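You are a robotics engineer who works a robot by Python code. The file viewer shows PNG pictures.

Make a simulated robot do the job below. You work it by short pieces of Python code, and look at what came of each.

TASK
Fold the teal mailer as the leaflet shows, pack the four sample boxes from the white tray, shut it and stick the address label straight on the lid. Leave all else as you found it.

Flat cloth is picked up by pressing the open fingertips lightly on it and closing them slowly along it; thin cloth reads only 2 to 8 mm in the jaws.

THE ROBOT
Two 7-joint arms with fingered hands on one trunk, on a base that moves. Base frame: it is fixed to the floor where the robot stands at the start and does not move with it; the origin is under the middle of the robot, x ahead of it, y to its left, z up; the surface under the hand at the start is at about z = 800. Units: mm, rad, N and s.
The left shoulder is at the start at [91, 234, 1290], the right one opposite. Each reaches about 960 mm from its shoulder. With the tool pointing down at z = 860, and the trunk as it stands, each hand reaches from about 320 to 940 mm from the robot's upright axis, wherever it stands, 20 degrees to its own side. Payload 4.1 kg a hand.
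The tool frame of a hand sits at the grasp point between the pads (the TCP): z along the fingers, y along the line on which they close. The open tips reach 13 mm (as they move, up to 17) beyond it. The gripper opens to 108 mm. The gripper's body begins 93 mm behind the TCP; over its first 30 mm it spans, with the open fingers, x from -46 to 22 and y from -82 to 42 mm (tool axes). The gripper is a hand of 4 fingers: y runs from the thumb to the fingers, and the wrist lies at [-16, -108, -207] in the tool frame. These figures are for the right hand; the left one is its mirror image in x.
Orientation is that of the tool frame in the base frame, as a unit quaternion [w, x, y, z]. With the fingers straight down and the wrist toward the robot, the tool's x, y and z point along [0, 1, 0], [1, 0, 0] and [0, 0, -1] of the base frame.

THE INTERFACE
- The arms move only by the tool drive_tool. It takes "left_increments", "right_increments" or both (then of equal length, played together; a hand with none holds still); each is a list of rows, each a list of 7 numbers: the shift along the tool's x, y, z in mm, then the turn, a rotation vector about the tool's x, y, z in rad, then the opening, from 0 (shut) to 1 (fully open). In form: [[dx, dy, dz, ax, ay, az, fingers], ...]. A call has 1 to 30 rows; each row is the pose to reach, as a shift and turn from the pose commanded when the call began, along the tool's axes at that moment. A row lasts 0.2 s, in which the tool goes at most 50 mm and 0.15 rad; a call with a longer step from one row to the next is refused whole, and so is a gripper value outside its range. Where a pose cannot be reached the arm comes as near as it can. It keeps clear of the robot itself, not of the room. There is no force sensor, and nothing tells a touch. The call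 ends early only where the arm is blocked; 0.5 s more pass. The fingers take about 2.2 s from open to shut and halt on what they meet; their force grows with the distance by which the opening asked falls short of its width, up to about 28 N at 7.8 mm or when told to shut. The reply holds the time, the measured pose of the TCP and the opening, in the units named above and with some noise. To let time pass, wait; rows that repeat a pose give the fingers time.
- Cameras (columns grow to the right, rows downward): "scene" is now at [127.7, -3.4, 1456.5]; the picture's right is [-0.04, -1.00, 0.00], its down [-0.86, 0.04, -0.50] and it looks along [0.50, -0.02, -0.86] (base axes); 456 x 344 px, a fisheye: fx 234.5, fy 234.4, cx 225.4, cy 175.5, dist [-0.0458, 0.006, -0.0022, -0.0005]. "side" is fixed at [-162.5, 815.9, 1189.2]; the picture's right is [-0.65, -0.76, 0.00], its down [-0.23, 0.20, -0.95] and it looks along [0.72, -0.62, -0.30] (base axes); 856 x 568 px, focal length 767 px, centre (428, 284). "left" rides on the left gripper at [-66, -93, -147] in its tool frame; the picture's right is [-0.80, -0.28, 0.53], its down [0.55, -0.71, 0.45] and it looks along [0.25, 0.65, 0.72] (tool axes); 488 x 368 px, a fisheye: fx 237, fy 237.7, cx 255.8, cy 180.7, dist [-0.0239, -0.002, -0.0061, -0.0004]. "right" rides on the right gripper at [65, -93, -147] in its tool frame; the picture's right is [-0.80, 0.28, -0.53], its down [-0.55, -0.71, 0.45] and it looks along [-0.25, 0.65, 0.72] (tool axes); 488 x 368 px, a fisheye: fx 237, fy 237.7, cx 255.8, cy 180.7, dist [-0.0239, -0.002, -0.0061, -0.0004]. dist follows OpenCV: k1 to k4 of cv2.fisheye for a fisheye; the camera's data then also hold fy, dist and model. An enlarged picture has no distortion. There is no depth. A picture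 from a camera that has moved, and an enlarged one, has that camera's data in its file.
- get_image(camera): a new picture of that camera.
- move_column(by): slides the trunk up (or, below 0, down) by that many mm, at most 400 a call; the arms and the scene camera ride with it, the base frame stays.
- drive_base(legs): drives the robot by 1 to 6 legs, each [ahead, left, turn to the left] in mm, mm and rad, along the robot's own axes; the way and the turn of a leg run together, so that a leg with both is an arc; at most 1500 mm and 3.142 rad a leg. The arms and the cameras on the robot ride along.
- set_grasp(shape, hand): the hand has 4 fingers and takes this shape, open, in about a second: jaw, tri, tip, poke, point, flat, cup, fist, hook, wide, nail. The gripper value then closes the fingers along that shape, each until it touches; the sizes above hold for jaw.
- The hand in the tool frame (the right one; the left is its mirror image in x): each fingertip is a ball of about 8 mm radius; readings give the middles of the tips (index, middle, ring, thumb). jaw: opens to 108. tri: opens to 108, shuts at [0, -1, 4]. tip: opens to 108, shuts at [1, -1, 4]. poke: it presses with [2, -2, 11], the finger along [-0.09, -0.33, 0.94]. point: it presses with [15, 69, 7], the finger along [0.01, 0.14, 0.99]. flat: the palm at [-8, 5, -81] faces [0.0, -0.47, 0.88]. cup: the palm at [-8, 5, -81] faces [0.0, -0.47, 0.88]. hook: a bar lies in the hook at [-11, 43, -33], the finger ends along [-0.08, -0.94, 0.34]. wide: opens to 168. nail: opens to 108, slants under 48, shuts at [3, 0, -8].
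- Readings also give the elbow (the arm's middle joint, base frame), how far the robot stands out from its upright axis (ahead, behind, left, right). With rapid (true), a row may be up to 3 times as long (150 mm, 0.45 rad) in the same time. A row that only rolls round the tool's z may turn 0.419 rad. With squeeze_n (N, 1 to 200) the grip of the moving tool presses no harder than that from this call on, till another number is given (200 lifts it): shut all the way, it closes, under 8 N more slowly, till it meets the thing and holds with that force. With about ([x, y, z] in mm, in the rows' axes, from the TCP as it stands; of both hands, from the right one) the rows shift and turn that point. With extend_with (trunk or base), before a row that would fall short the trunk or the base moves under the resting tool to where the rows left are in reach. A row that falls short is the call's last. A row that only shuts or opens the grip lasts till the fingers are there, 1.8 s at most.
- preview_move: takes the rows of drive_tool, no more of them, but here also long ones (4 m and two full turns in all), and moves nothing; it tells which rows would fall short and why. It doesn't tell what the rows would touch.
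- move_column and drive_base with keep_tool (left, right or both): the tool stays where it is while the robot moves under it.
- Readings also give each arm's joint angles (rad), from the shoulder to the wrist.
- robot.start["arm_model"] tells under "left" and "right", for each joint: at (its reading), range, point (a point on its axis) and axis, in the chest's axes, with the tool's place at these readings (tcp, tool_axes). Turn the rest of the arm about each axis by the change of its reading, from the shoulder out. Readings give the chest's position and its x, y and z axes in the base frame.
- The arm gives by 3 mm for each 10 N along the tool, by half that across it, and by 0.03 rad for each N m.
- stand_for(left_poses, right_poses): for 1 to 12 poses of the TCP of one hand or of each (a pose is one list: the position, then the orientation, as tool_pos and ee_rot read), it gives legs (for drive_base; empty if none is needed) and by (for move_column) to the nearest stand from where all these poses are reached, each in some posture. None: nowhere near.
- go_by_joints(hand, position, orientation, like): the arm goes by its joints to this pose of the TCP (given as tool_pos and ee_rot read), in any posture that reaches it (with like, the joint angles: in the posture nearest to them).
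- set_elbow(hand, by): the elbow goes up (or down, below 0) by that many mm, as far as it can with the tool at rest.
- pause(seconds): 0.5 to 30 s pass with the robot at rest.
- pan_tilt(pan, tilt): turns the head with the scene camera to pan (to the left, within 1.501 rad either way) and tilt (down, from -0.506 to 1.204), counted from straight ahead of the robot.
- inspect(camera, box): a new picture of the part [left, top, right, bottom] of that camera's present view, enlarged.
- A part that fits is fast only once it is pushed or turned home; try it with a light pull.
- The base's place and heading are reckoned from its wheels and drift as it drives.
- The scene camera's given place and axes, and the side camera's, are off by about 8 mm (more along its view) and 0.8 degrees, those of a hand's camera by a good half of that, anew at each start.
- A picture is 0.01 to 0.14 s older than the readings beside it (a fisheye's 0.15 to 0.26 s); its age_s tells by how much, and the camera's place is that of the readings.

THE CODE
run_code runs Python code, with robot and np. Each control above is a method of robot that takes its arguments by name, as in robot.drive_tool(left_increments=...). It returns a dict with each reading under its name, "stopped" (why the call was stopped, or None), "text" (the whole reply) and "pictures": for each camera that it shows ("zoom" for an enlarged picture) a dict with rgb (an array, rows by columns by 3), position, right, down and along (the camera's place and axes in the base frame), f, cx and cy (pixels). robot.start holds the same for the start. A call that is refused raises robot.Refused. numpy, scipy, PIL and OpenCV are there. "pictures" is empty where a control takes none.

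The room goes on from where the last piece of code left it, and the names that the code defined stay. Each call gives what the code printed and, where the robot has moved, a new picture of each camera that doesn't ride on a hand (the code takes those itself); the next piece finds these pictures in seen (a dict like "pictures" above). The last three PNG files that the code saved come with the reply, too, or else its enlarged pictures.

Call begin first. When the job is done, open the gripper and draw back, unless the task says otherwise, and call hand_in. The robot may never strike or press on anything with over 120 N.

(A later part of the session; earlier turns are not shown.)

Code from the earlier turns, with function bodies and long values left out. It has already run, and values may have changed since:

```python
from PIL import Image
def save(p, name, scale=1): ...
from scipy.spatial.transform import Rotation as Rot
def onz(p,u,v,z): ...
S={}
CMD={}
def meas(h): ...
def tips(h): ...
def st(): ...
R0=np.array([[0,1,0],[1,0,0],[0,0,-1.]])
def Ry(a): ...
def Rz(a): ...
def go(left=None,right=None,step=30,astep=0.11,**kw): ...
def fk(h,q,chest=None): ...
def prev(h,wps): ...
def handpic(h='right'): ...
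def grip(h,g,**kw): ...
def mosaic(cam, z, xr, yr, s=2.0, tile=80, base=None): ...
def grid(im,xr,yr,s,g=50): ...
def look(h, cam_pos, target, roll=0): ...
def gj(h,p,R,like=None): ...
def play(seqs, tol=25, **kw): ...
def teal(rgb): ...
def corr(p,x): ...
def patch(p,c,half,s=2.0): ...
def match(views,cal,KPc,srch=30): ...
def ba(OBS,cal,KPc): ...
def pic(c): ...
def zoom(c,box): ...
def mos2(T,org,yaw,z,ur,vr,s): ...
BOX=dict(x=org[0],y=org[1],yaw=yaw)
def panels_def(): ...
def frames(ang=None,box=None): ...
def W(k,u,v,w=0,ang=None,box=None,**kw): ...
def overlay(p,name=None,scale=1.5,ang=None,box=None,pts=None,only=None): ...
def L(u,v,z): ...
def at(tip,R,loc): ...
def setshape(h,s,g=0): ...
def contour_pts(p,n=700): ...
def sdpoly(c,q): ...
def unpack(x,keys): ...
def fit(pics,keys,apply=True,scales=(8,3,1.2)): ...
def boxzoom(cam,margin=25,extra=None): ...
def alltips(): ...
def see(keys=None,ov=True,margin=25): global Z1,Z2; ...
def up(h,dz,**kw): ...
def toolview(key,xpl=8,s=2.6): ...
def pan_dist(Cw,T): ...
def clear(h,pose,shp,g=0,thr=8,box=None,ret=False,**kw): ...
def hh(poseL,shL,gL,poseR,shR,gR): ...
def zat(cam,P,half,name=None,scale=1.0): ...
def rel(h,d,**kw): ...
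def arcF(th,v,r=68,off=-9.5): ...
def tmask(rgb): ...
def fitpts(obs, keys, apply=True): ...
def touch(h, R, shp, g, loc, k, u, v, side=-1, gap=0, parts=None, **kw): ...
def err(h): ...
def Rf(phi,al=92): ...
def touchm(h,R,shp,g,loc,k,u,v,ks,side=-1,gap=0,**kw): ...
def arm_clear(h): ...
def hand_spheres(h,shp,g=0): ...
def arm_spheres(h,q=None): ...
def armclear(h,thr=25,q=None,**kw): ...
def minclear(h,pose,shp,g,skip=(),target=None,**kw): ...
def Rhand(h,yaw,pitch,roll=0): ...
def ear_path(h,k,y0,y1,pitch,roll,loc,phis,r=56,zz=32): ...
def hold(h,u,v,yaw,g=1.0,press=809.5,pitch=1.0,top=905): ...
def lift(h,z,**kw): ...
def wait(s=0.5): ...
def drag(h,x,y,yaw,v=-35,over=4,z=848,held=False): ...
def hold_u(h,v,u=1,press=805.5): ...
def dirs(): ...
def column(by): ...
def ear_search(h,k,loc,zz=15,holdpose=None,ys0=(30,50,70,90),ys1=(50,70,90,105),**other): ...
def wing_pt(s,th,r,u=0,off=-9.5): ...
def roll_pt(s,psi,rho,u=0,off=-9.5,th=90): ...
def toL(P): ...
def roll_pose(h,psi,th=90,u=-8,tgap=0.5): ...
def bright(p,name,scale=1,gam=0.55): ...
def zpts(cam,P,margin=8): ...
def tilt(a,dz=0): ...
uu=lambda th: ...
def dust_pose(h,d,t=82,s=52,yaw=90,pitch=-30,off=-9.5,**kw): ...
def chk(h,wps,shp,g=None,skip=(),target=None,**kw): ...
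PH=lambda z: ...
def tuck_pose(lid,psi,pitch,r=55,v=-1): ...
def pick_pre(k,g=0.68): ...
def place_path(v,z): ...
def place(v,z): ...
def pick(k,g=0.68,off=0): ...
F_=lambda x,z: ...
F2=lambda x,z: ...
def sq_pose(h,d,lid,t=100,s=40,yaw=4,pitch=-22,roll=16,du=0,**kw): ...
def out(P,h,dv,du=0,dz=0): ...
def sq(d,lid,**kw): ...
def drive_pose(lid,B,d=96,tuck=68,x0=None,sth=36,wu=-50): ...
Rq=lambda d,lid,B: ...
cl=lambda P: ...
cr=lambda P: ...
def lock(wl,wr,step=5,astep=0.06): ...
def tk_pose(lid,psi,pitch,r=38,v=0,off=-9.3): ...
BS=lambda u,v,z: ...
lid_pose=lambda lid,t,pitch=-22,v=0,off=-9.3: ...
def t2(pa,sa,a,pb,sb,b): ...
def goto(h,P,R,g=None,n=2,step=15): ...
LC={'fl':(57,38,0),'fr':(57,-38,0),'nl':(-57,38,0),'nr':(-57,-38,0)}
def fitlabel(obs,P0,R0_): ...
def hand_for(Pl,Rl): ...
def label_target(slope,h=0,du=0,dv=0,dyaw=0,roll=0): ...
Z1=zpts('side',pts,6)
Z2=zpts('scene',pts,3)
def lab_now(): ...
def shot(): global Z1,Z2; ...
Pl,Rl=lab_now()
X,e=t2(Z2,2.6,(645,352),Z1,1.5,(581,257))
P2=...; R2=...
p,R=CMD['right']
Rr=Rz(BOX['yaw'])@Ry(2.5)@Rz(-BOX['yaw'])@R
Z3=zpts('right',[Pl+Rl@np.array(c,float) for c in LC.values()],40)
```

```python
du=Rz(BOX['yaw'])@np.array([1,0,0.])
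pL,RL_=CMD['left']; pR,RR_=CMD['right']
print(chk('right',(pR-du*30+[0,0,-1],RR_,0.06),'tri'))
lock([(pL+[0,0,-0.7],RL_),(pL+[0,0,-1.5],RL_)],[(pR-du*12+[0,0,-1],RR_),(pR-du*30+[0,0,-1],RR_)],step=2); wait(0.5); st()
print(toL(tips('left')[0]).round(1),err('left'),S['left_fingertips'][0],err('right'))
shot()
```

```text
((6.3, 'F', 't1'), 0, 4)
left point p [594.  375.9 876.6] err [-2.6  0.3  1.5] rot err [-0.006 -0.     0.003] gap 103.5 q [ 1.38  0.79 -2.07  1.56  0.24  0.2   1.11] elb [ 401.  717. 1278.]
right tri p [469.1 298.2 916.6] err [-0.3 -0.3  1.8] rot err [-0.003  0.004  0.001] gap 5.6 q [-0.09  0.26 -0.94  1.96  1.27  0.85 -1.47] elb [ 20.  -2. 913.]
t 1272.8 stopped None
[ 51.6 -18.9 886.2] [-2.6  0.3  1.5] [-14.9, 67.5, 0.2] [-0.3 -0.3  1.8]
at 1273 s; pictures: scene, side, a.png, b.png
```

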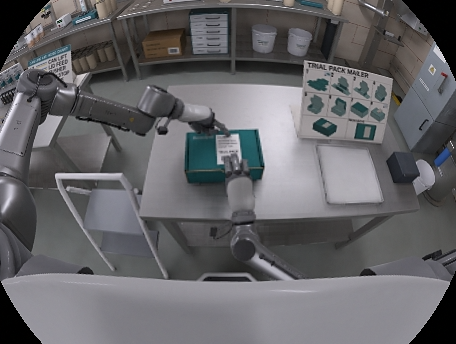

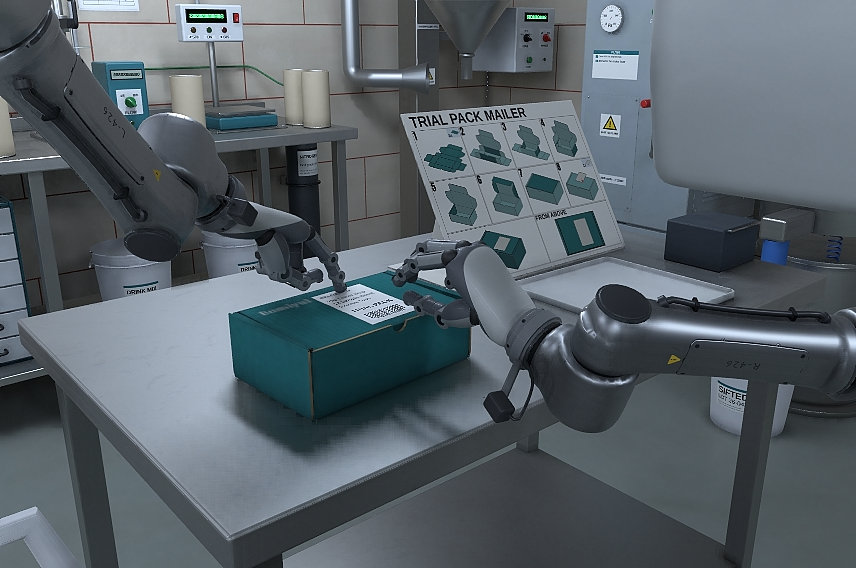

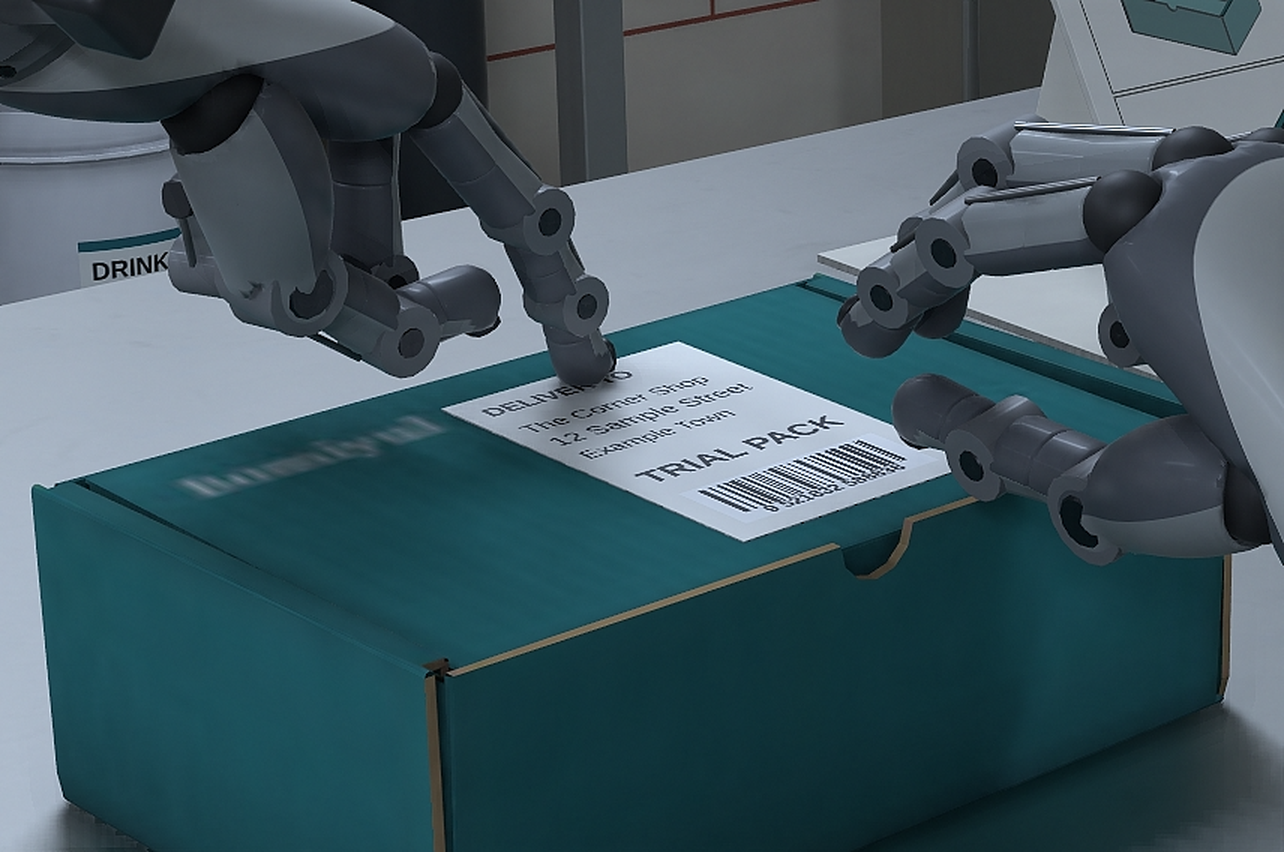

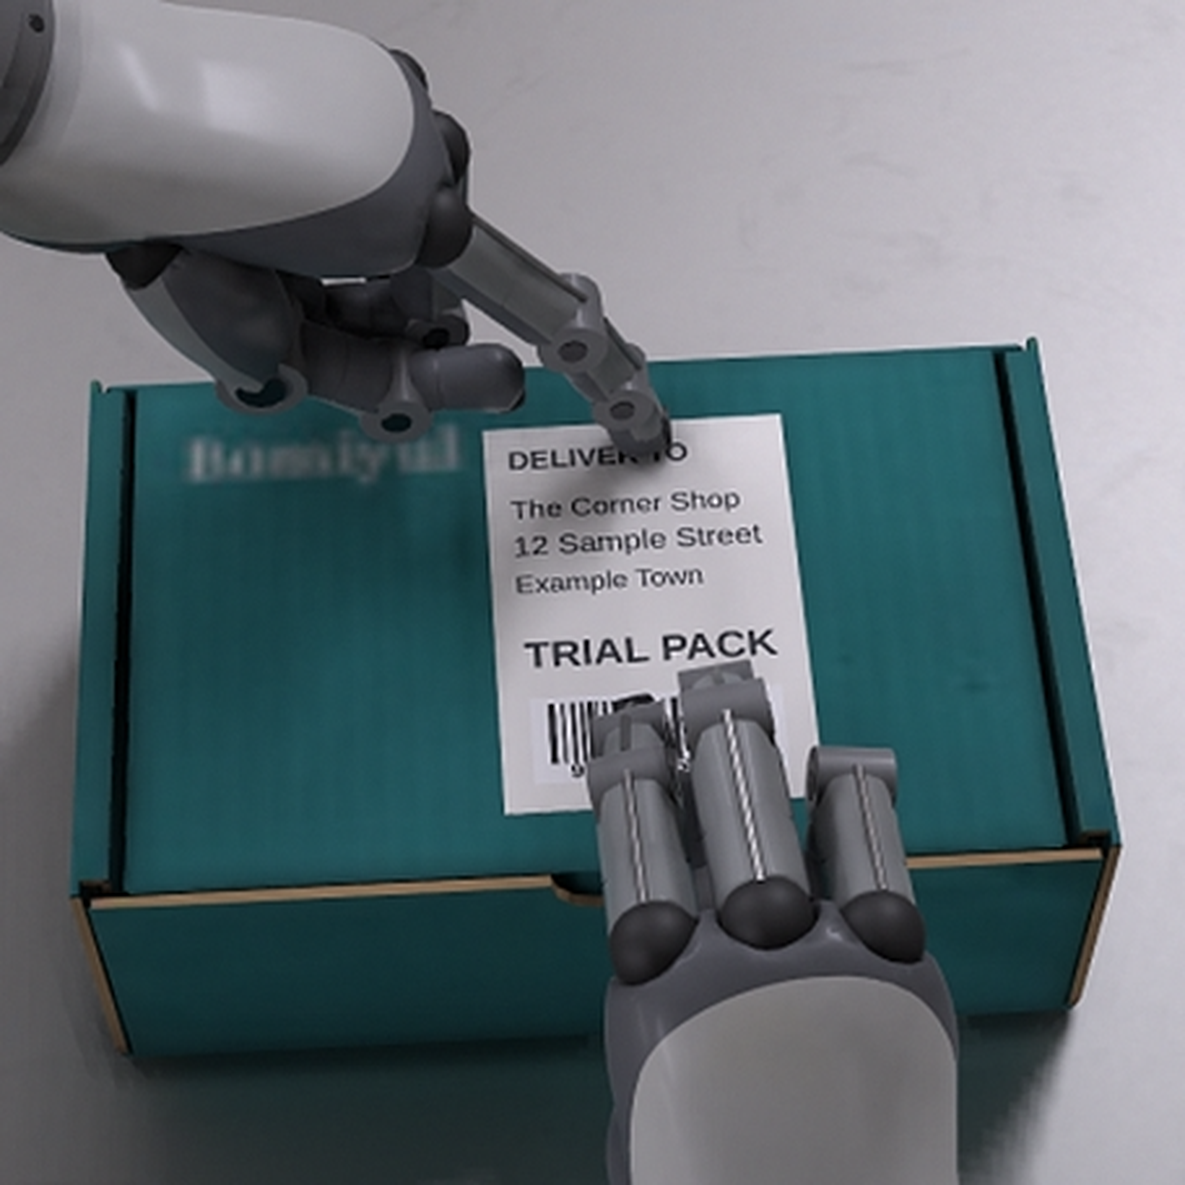

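```python
pR,RR_=CMD['right']
w=[(pR-du*15+[0,0,45],RR_),((465,130,1010),Ry(-70)@R0)]
print(chk('right',w,'tri')); go(right=w,step=18)
rel('left',(0,0,12),step=3); rel('left',(10,40,35),step=15); wait(0.5); st()
pts=[L(u,v,z_) for u in(-80,80) for v in(-123,123) for z_ in(875,885)]
Z2=zpts('scene',pts,2); save(Z2,'b.png',2.6); Z1=zpts('side',pts,4); save(Z1,'a.png',1.5)
```

```text
((19.9, 'F', 't2'), 0, 28)
left point p [603.8 415.4 923. ] err [-2.8 -0.2  0.9] rot err [0.008 0.002 0.003] gap 0.0 q [ 1.49  0.89 -2.14  1.61  0.24  0.28  1.14] elb [ 394.  737. 1322.]
right tri p [ 466.9  129.6 1011.1] err [ 1.9 -0.4  1.1] rot err [ 0.001 -0.002 -0.001] gap 5.6 q [-0.23  0.55 -0.57  2.44  1.84  0.72 -1.75] elb [ -27. -113.  962.]
t 1279.0 stopped None
at 1279 s; pictures: scene, side, b.png, a.png
```

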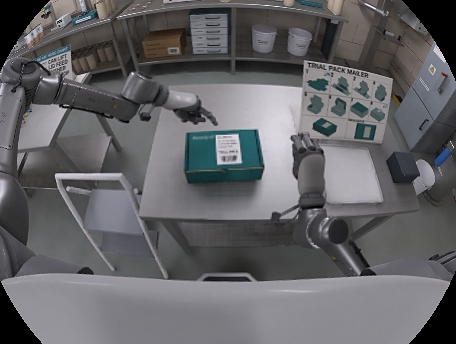

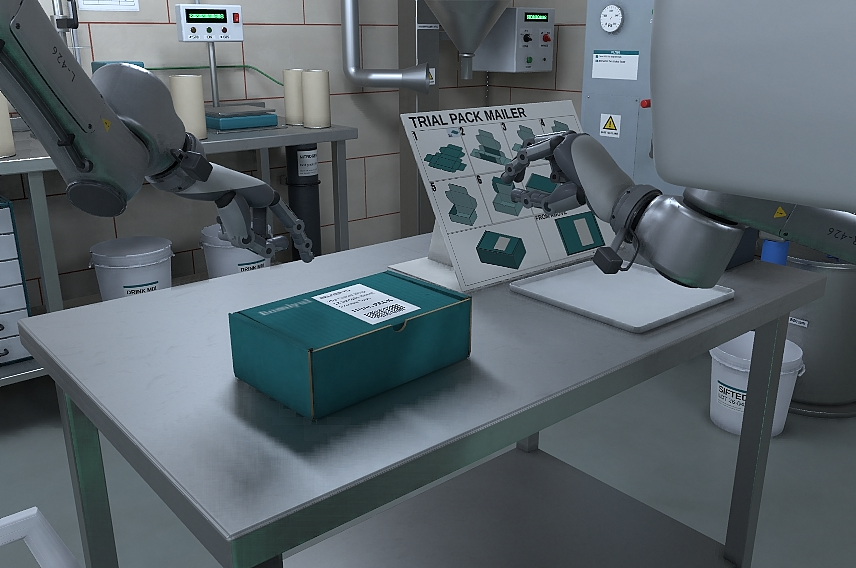

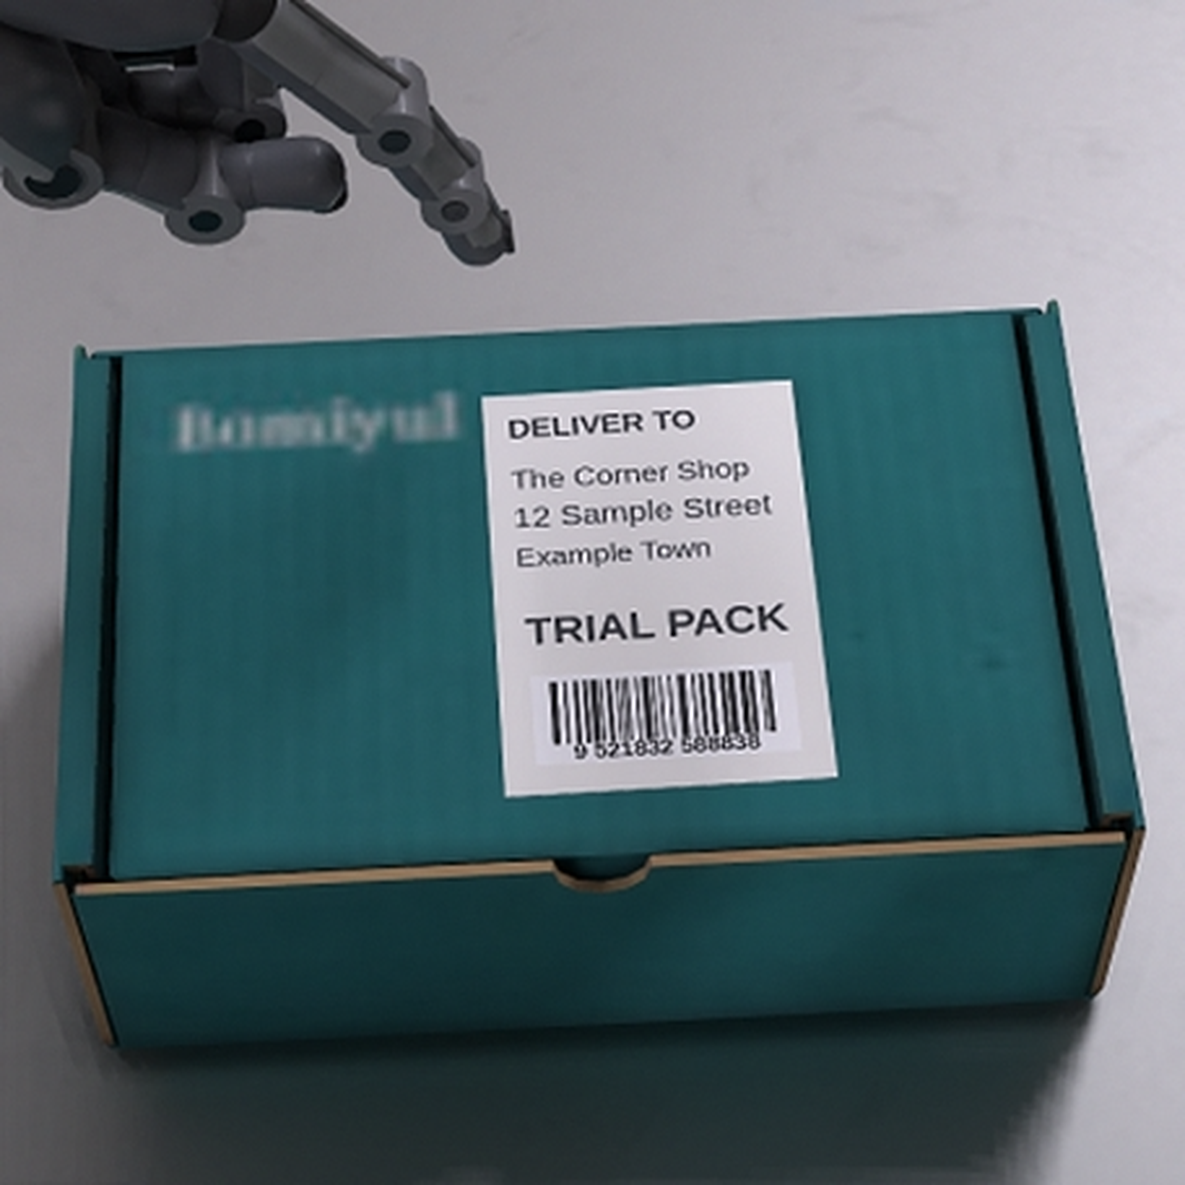

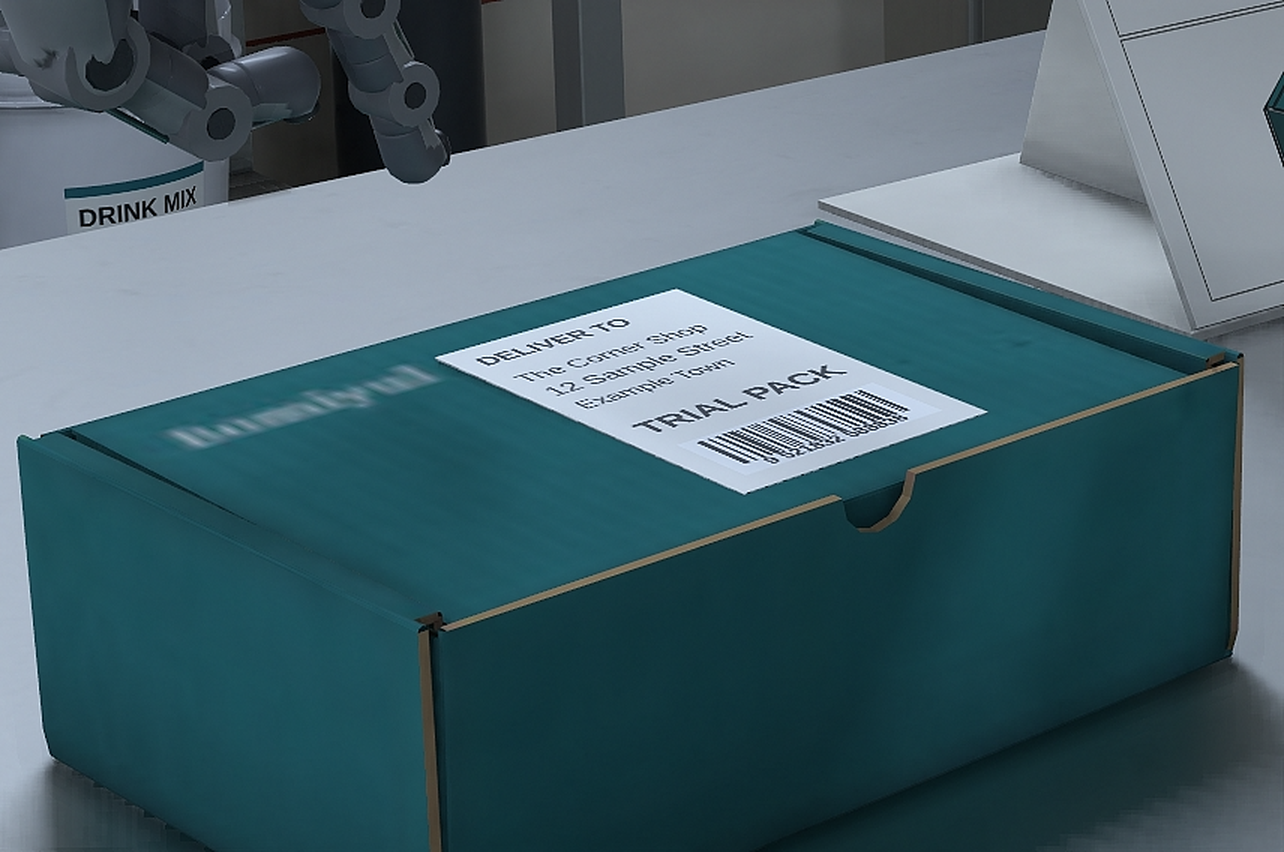

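```python
fitpts([(Z2,2.6,59,883,'sL',-78,200.5),(Z2,2.6,79,346,'sL',78,200.5),(Z2,2.6,1140,828,'sR',-78,-200.5),(Z2,2.6,1052,301,'sR',78,-200.5)],['x','y','yaw'])
oC=[(Z2,2.6,481,396,'fl'),(Z2,2.6,792,380,'fr'),(Z2,2.6,505,797,'nl'),(Z2,2.6,837,777,'nr')]
oS=[(Z1,1.5,435,357,'fl'),(Z1,1.5,677,289,'fr'),(Z1,1.5,745,493,'nl'),(Z1,1.5,988,411,'nr')]
P2,R2=fitlabel(oC+oS,L(0,-19,880),Rz(3.5))
for k,c in LC.items(): print(k,toL(P2+R2@np.array(c,float)).round(1))
for o in oC: print(o[4],toL(onz(Z2,o[2]/2.6-.5,o[3]/2.6-.5,880.9 if o[4][0]=='f' else 877.9)).round(1))
for a,zz in [((122,360),881),((110,878),877),((1012,318),881),((1085,828),877),((92,354),881),((1038,309),881)]: print(a,toL(onz(Z2,a[0]/2.6-.5,a[1]/2.6-.5,zz)).round(1))
```

```text
{'x': 542.9, 'y': 322.6, 'yaw': 3.4} res 0.4
label centre [542.5 306.3 879.4] yaw,pitch(down),roll(left up) [ 4.13 -2.14  0.14] res 0.56
fl [ 55.1  22.4 881.6]
fr [ 56.  -53.6 881.4]
nl [-58.8  21.  877.4]
nr [-57.9 -55.  877.2]
fl [ 55.7  22.3 880.9]
fr [ 56.1 -54.1 880.9]
nl [-59.7  20.9 877.9]
nr [-58.9 -54.9 877.9]
(122, 360) [ 72.6 110.5 881. ]
(110, 878) [-75.4 110.2 877. ]
(1012, 318) [  72.5 -110.4  881. ]
(1085, 828) [ -75.4 -109.5  877. ]
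(92, 354) [ 75.  117.9 881. ]
(1038, 309) [  75.  -117.2  881. ]
at 1279 s; pictures: none, as the robot has not moved
```

```python
RL=Rhand('left',80,8); loc=np.array([-15.0,67.5,0.0])
def zc(u): return 887.0+(u-52)*0.034
r=prev('left',[at(L(0,-16,915),RL,loc),at(L(0,-16,877),RL,loc),at(L(-45,-42,875),RL,loc),at(L(45,10,877),RL,loc)])
go(left=at(L(0,-16,925),RL,loc),step=15); goto('left',*at(L(-1,-16,897),RL,loc),step=8); EL=err('left')
def press(u,v,depth,dwell=1.0):
    def P(z): p,R=at(L(u,v,z),RL,loc); return (p-EL,R)
    go(left=P(zc(u)+11),step=12); go(left=P(zc(u)+2),step=4); go(left=P(zc(u)-depth),step=2); wait(dwell)
    e=err('left')-EL; rr=Rot.from_matrix(meas('left')[1]@CMD['left'][1].T).as_rotvec()
    print((u,v),'tip',toL(tips('left')[0]).round(1),'yield',e.round(1),rr.round(3),S['left_fingertips'][0])
    return P
P_=press(-1,-16,6); shot()
```

```text
every row is in reach
left fingertips at the last pose, as now bent (base frame): [[585.0, 335.0, 876.0], [594.0, 406.0, 948.0], [609.0, 411.0, 955.0], [582.0, 365.0, 910.0]]
left at [541.3 374.5 906.8] off [-0.7 -0.6  0.4] rot [ 0.67 -0.08  0.38]
(-1, -16) tip [  0.  -15.7 886.2] yield [ 1.2 -0.4  5.8] [-0.024 -0.004  0.007] [-15.5, 66.5, 0.6]
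at 1286 s; pictures: scene, side, a.png, b.png
```

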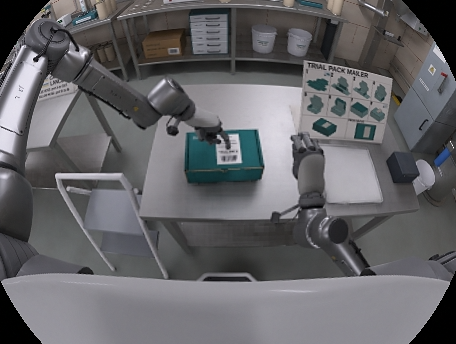

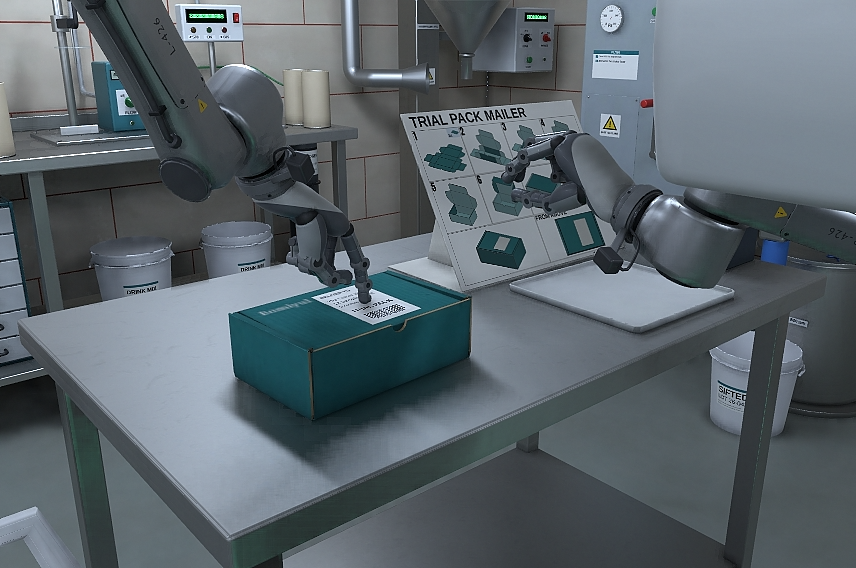

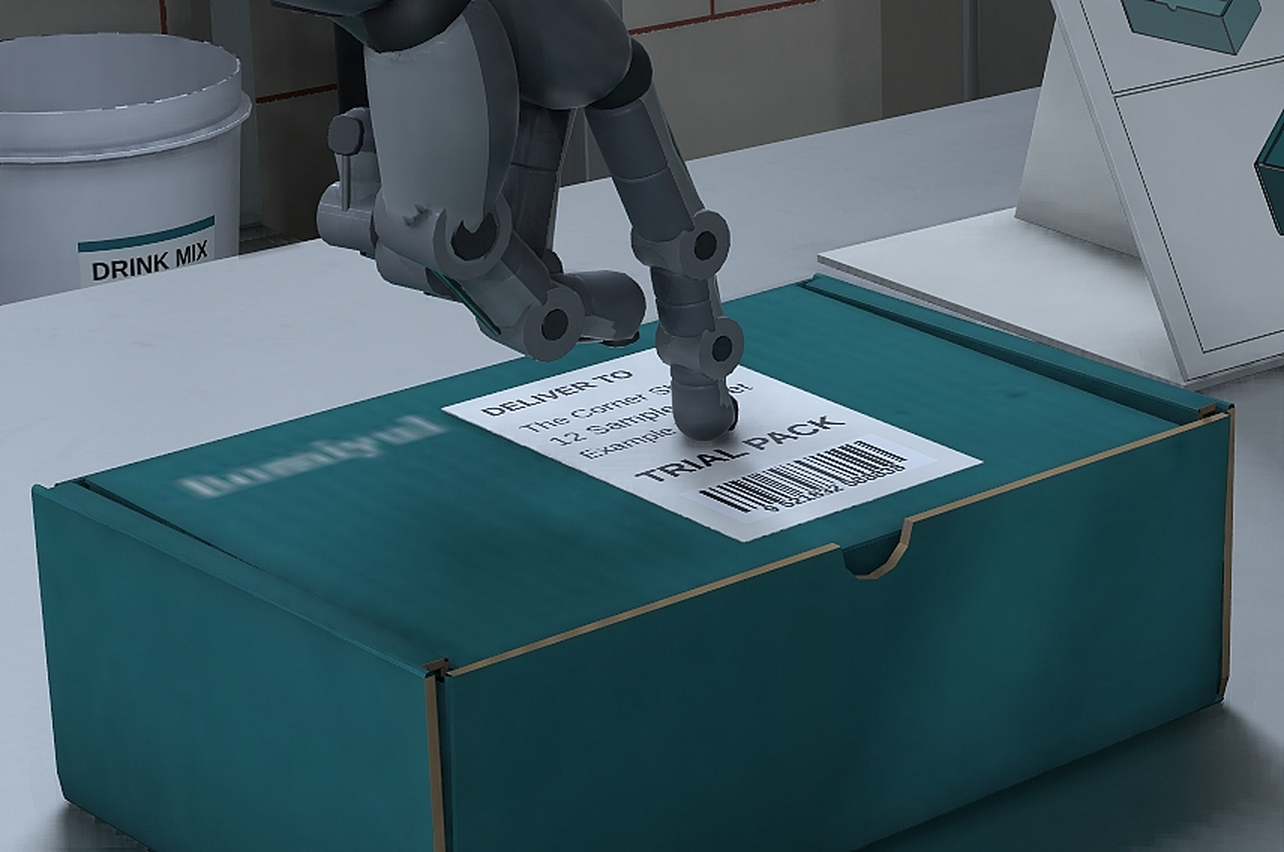

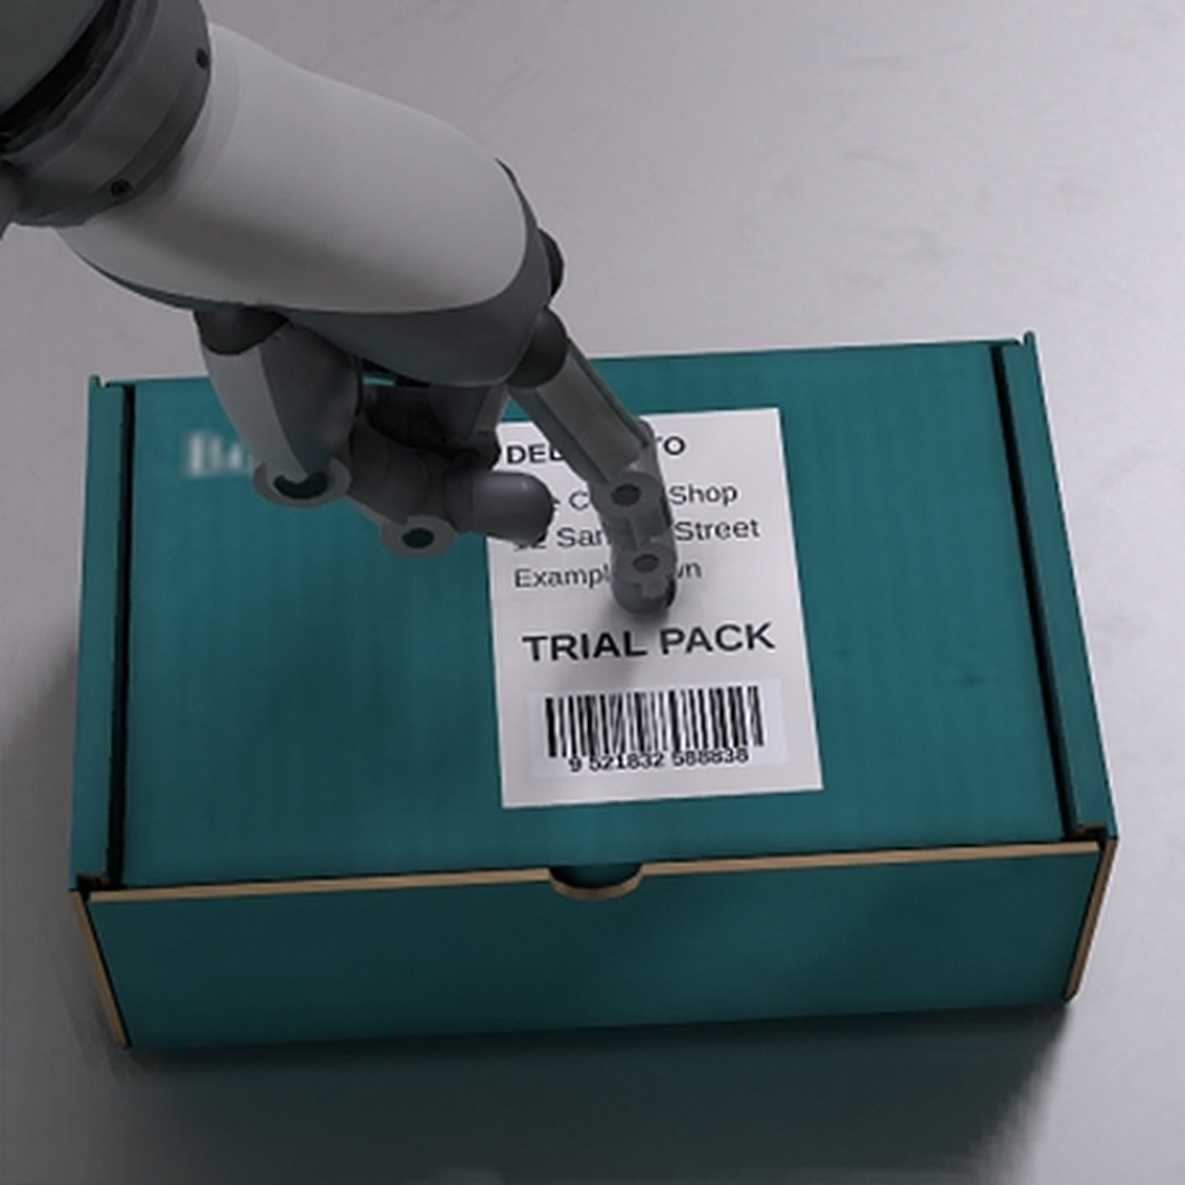

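```python
go(left=P_(zc(-1)-9),step=1.5); wait(1.0); print(err('left')-EL); go(left=P_(zc(-1)+11),step=4)
for u,v in [(44,-16),(44,11),(-1,11),(-47,10),(-47,-17),(-47,-44),(-1,-43),(44,-43)]:
    P_=press(u,v,8,0.8); go(left=P_(zc(u)+11),step=4)
go(left=at(L(40,60,940),RL,loc),step=15); wait(0.5); st()
Z2=zpts('scene',pts,2); save(Z2,'b.png',2.6); Z1=zpts('side',pts,4); save(Z1,'a.png',1.5)
```

```text
[ 0.7 -0.3  6.7]
(44, -16) tip [ 44.6 -14.6 887.1] yield [0.4 2.3 6.3] [-0.028 -0.004 -0.001] [-15.0, 68.1, -0.2]
(44, 11) tip [ 45.5  12.5 886. ] yield [1.3 1.7 5.4] [-0.028 -0.004  0.005] [-15.3, 67.3, 0.1]
(-1, 11) tip [  0.2  11.7 886.2] yield [1.3 0.9 7. ] [-0.03  -0.006  0.003] [-15.3, 67.3, 0.1]
(-47, 10) tip [-43.7   9.8 883. ] yield [2.5 0.1 6.5] [-0.028 -0.006  0.005] [-14.6, 67.6, 1.0]
(-47, -17) tip [-45.1 -16.4 884. ] yield [0.9 1.  5.8] [-0.028 -0.004  0.003] [-14.3, 67.6, -0.7]
(-47, -44) tip [-44.5 -43.9 882.7] yield [ 2.1 -0.2  5.6] [-0.03  -0.004  0.001] [-14.5, 67.0, 0.7]
(-1, -43) tip [ -0.4 -44.9 886.6] yield [ 0.9 -1.2  7. ] [-0.028 -0.006  0.003] [-15.5, 67.7, -0.5]
(44, -43) tip [ 45.4 -41.4 887.2] yield [0.9 1.  6.2] [-0.028 -0.004  0.001] [-14.5, 66.6, -0.2]
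left point p [574.8 451.7 949. ] err [-3.5 -1.7 -0.4] rot err [0.008 0.    0.005] gap 0.2 q [ 1.83  0.8  -2.52  1.74  0.27  0.24  1.3 ] elb [ 402.  681. 1425.]
right tri p [ 468.3  130.5 1011.7] err [3.3 0.5 1.7] rot err [ 0.    -0.003 -0.003] gap 5.6 q [-0.23  0.55 -0.57  2.44  1.85  0.73 -1.76] elb [ -26. -114.  960.]
t 1337.0 stopped None
at 1337 s; pictures: scene, side, b.png, a.png
```

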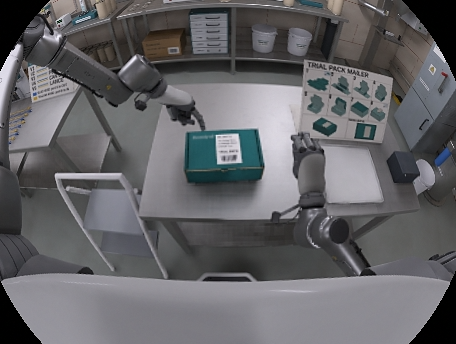

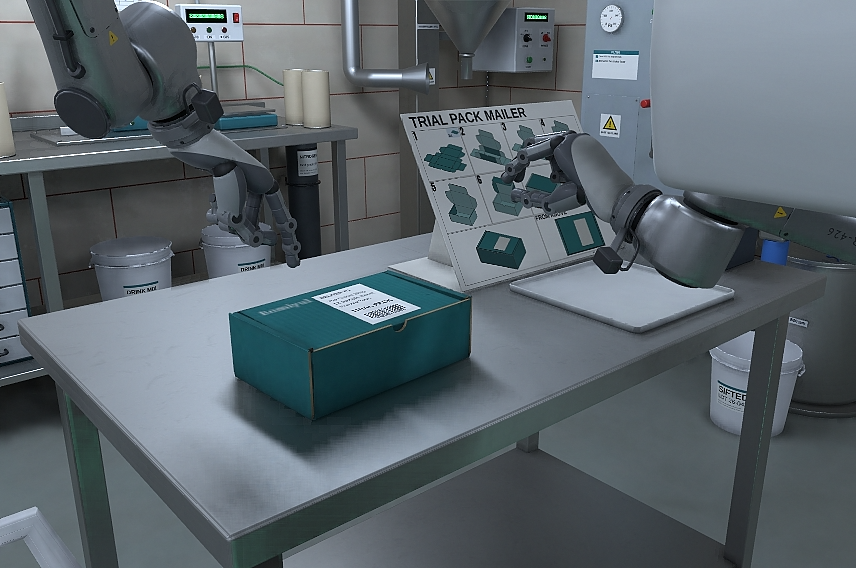

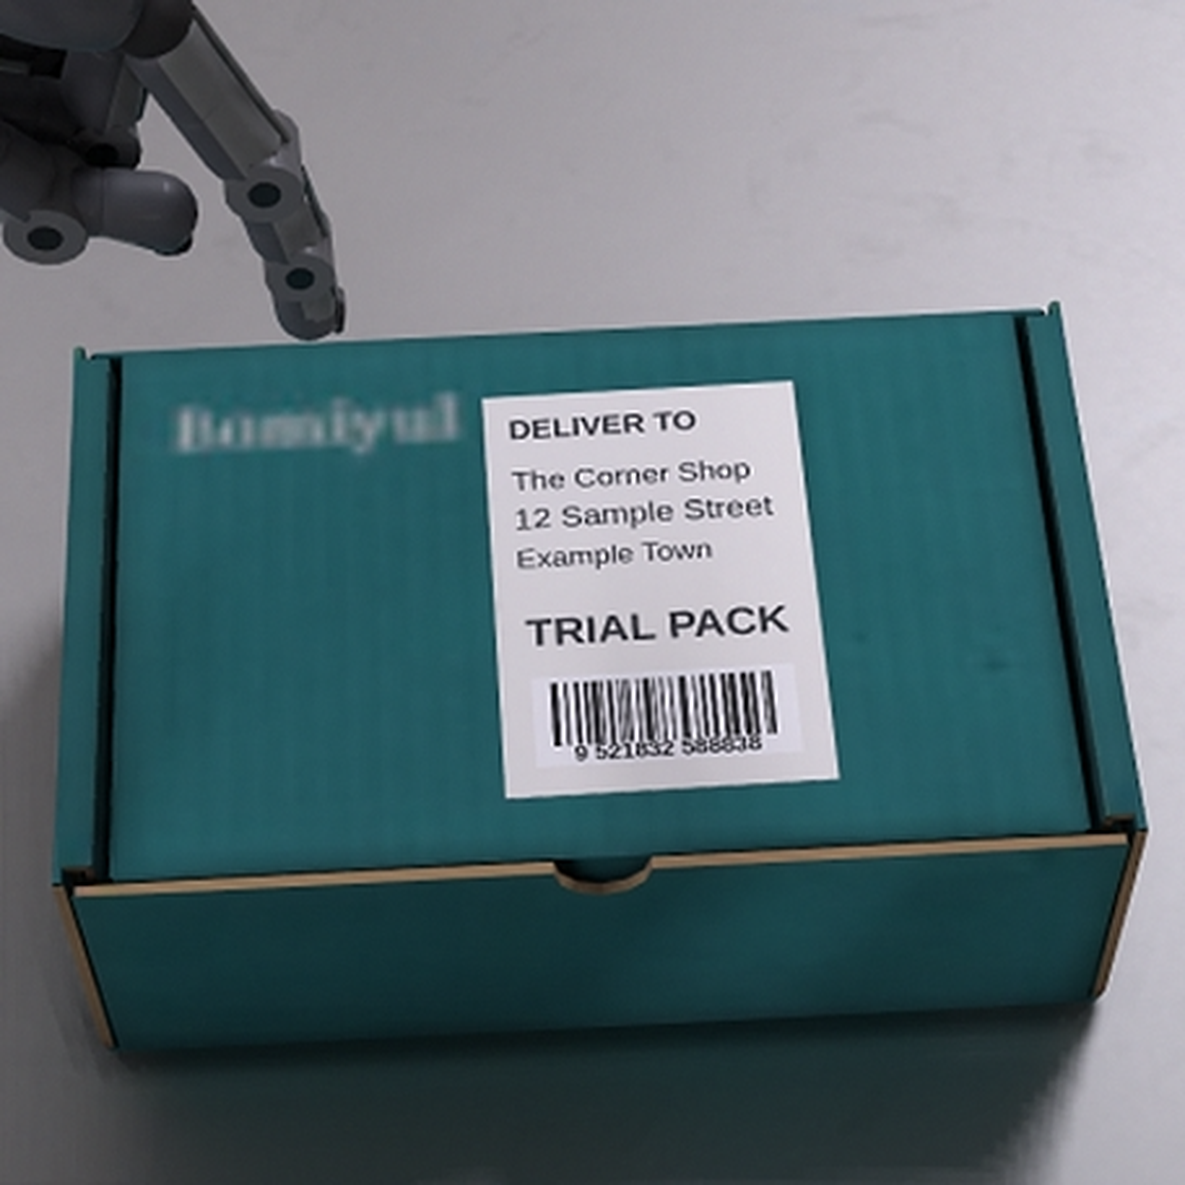

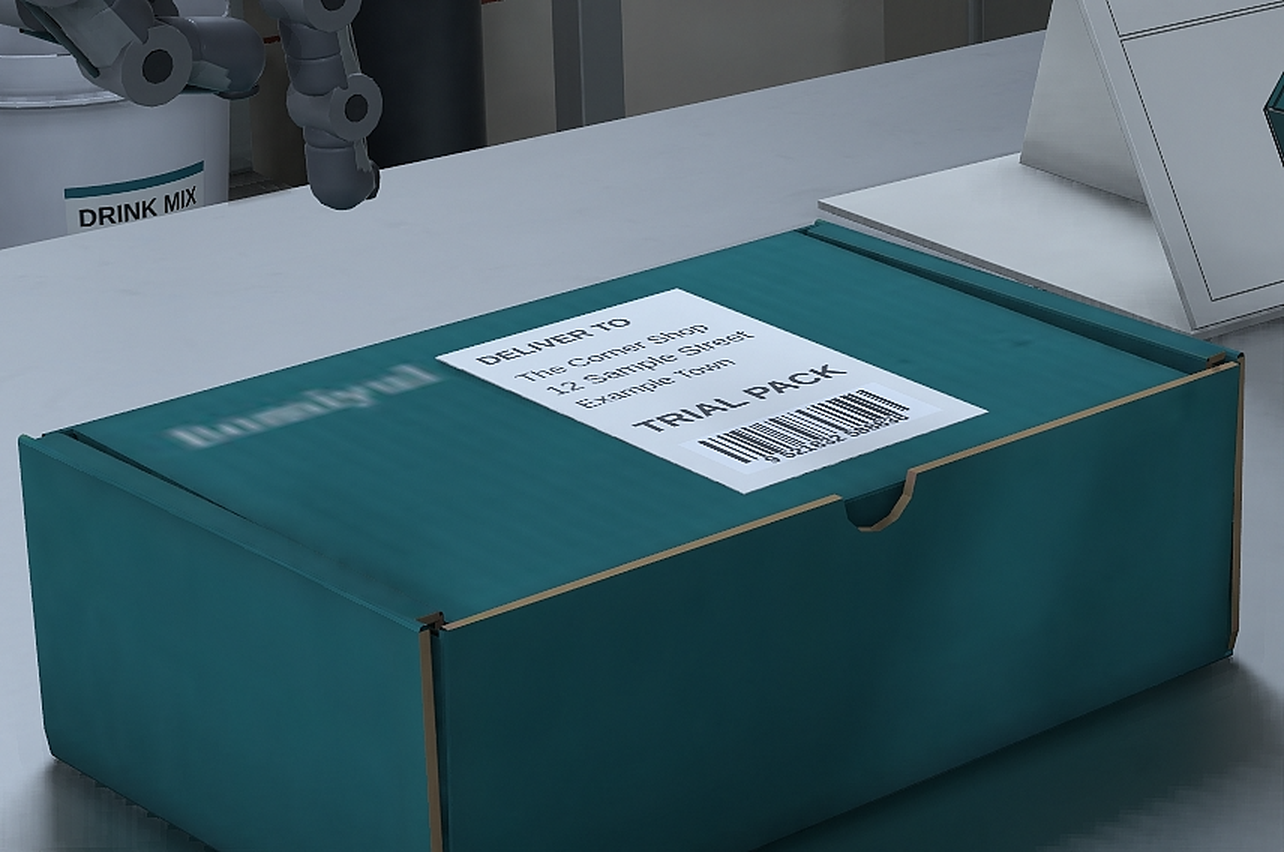

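```python
go(left=at(L(20,-12,915),RL,loc),step=15)
P_=press(20,-12,2.5,0.5)
za=zpts('side',pts,4)
dv=Rz(BOX['yaw'])@np.array([0,1,0.])
for i in range(2):
    rel('left',-dv*4,step=1); wait(0.5)
    rr=Rot.from_matrix(meas('left')[1]@CMD['left'][1].T).as_rotvec(); print(toL(tips('left')[0]).round(1),(err('left')-EL).round(1),rr.round(3),S['left_fingertips'][0])
zb=zpts('side',pts,4)
rel('left',(0,0,14),step=3); go(left=at(L(40,60,940),RL,loc),step=15); wait(0.5)
Z2=zpts('scene',pts,2); save(Z2,'b.png',2.6); Z1=zpts('side',pts,4); save(Z1,'a.png',1.5)
Image.fromarray(np.vstack([za['rgb'],zb['rgb']])).save('c.png')
```

```text
(20, -12) tip [ 21.5 -12.1 887.5] yield [0.8 0.1 2.9] [-0.006 -0.001  0.005] [-14.7, 67.5, -0.8]
[ 19.5 -13.7 886.6] [-0.1  1.6  2.5] [-0.012 -0.002  0.003] [-15.5, 66.7, 0.3]
[ 22.1 -19.8 887.5] [1.8 0.6 2.5] [-0.008 -0.002  0.005] [-15.1, 67.6, -1.0]
at 1349 s; pictures: scene, side, b.png, a.png, c.png
```

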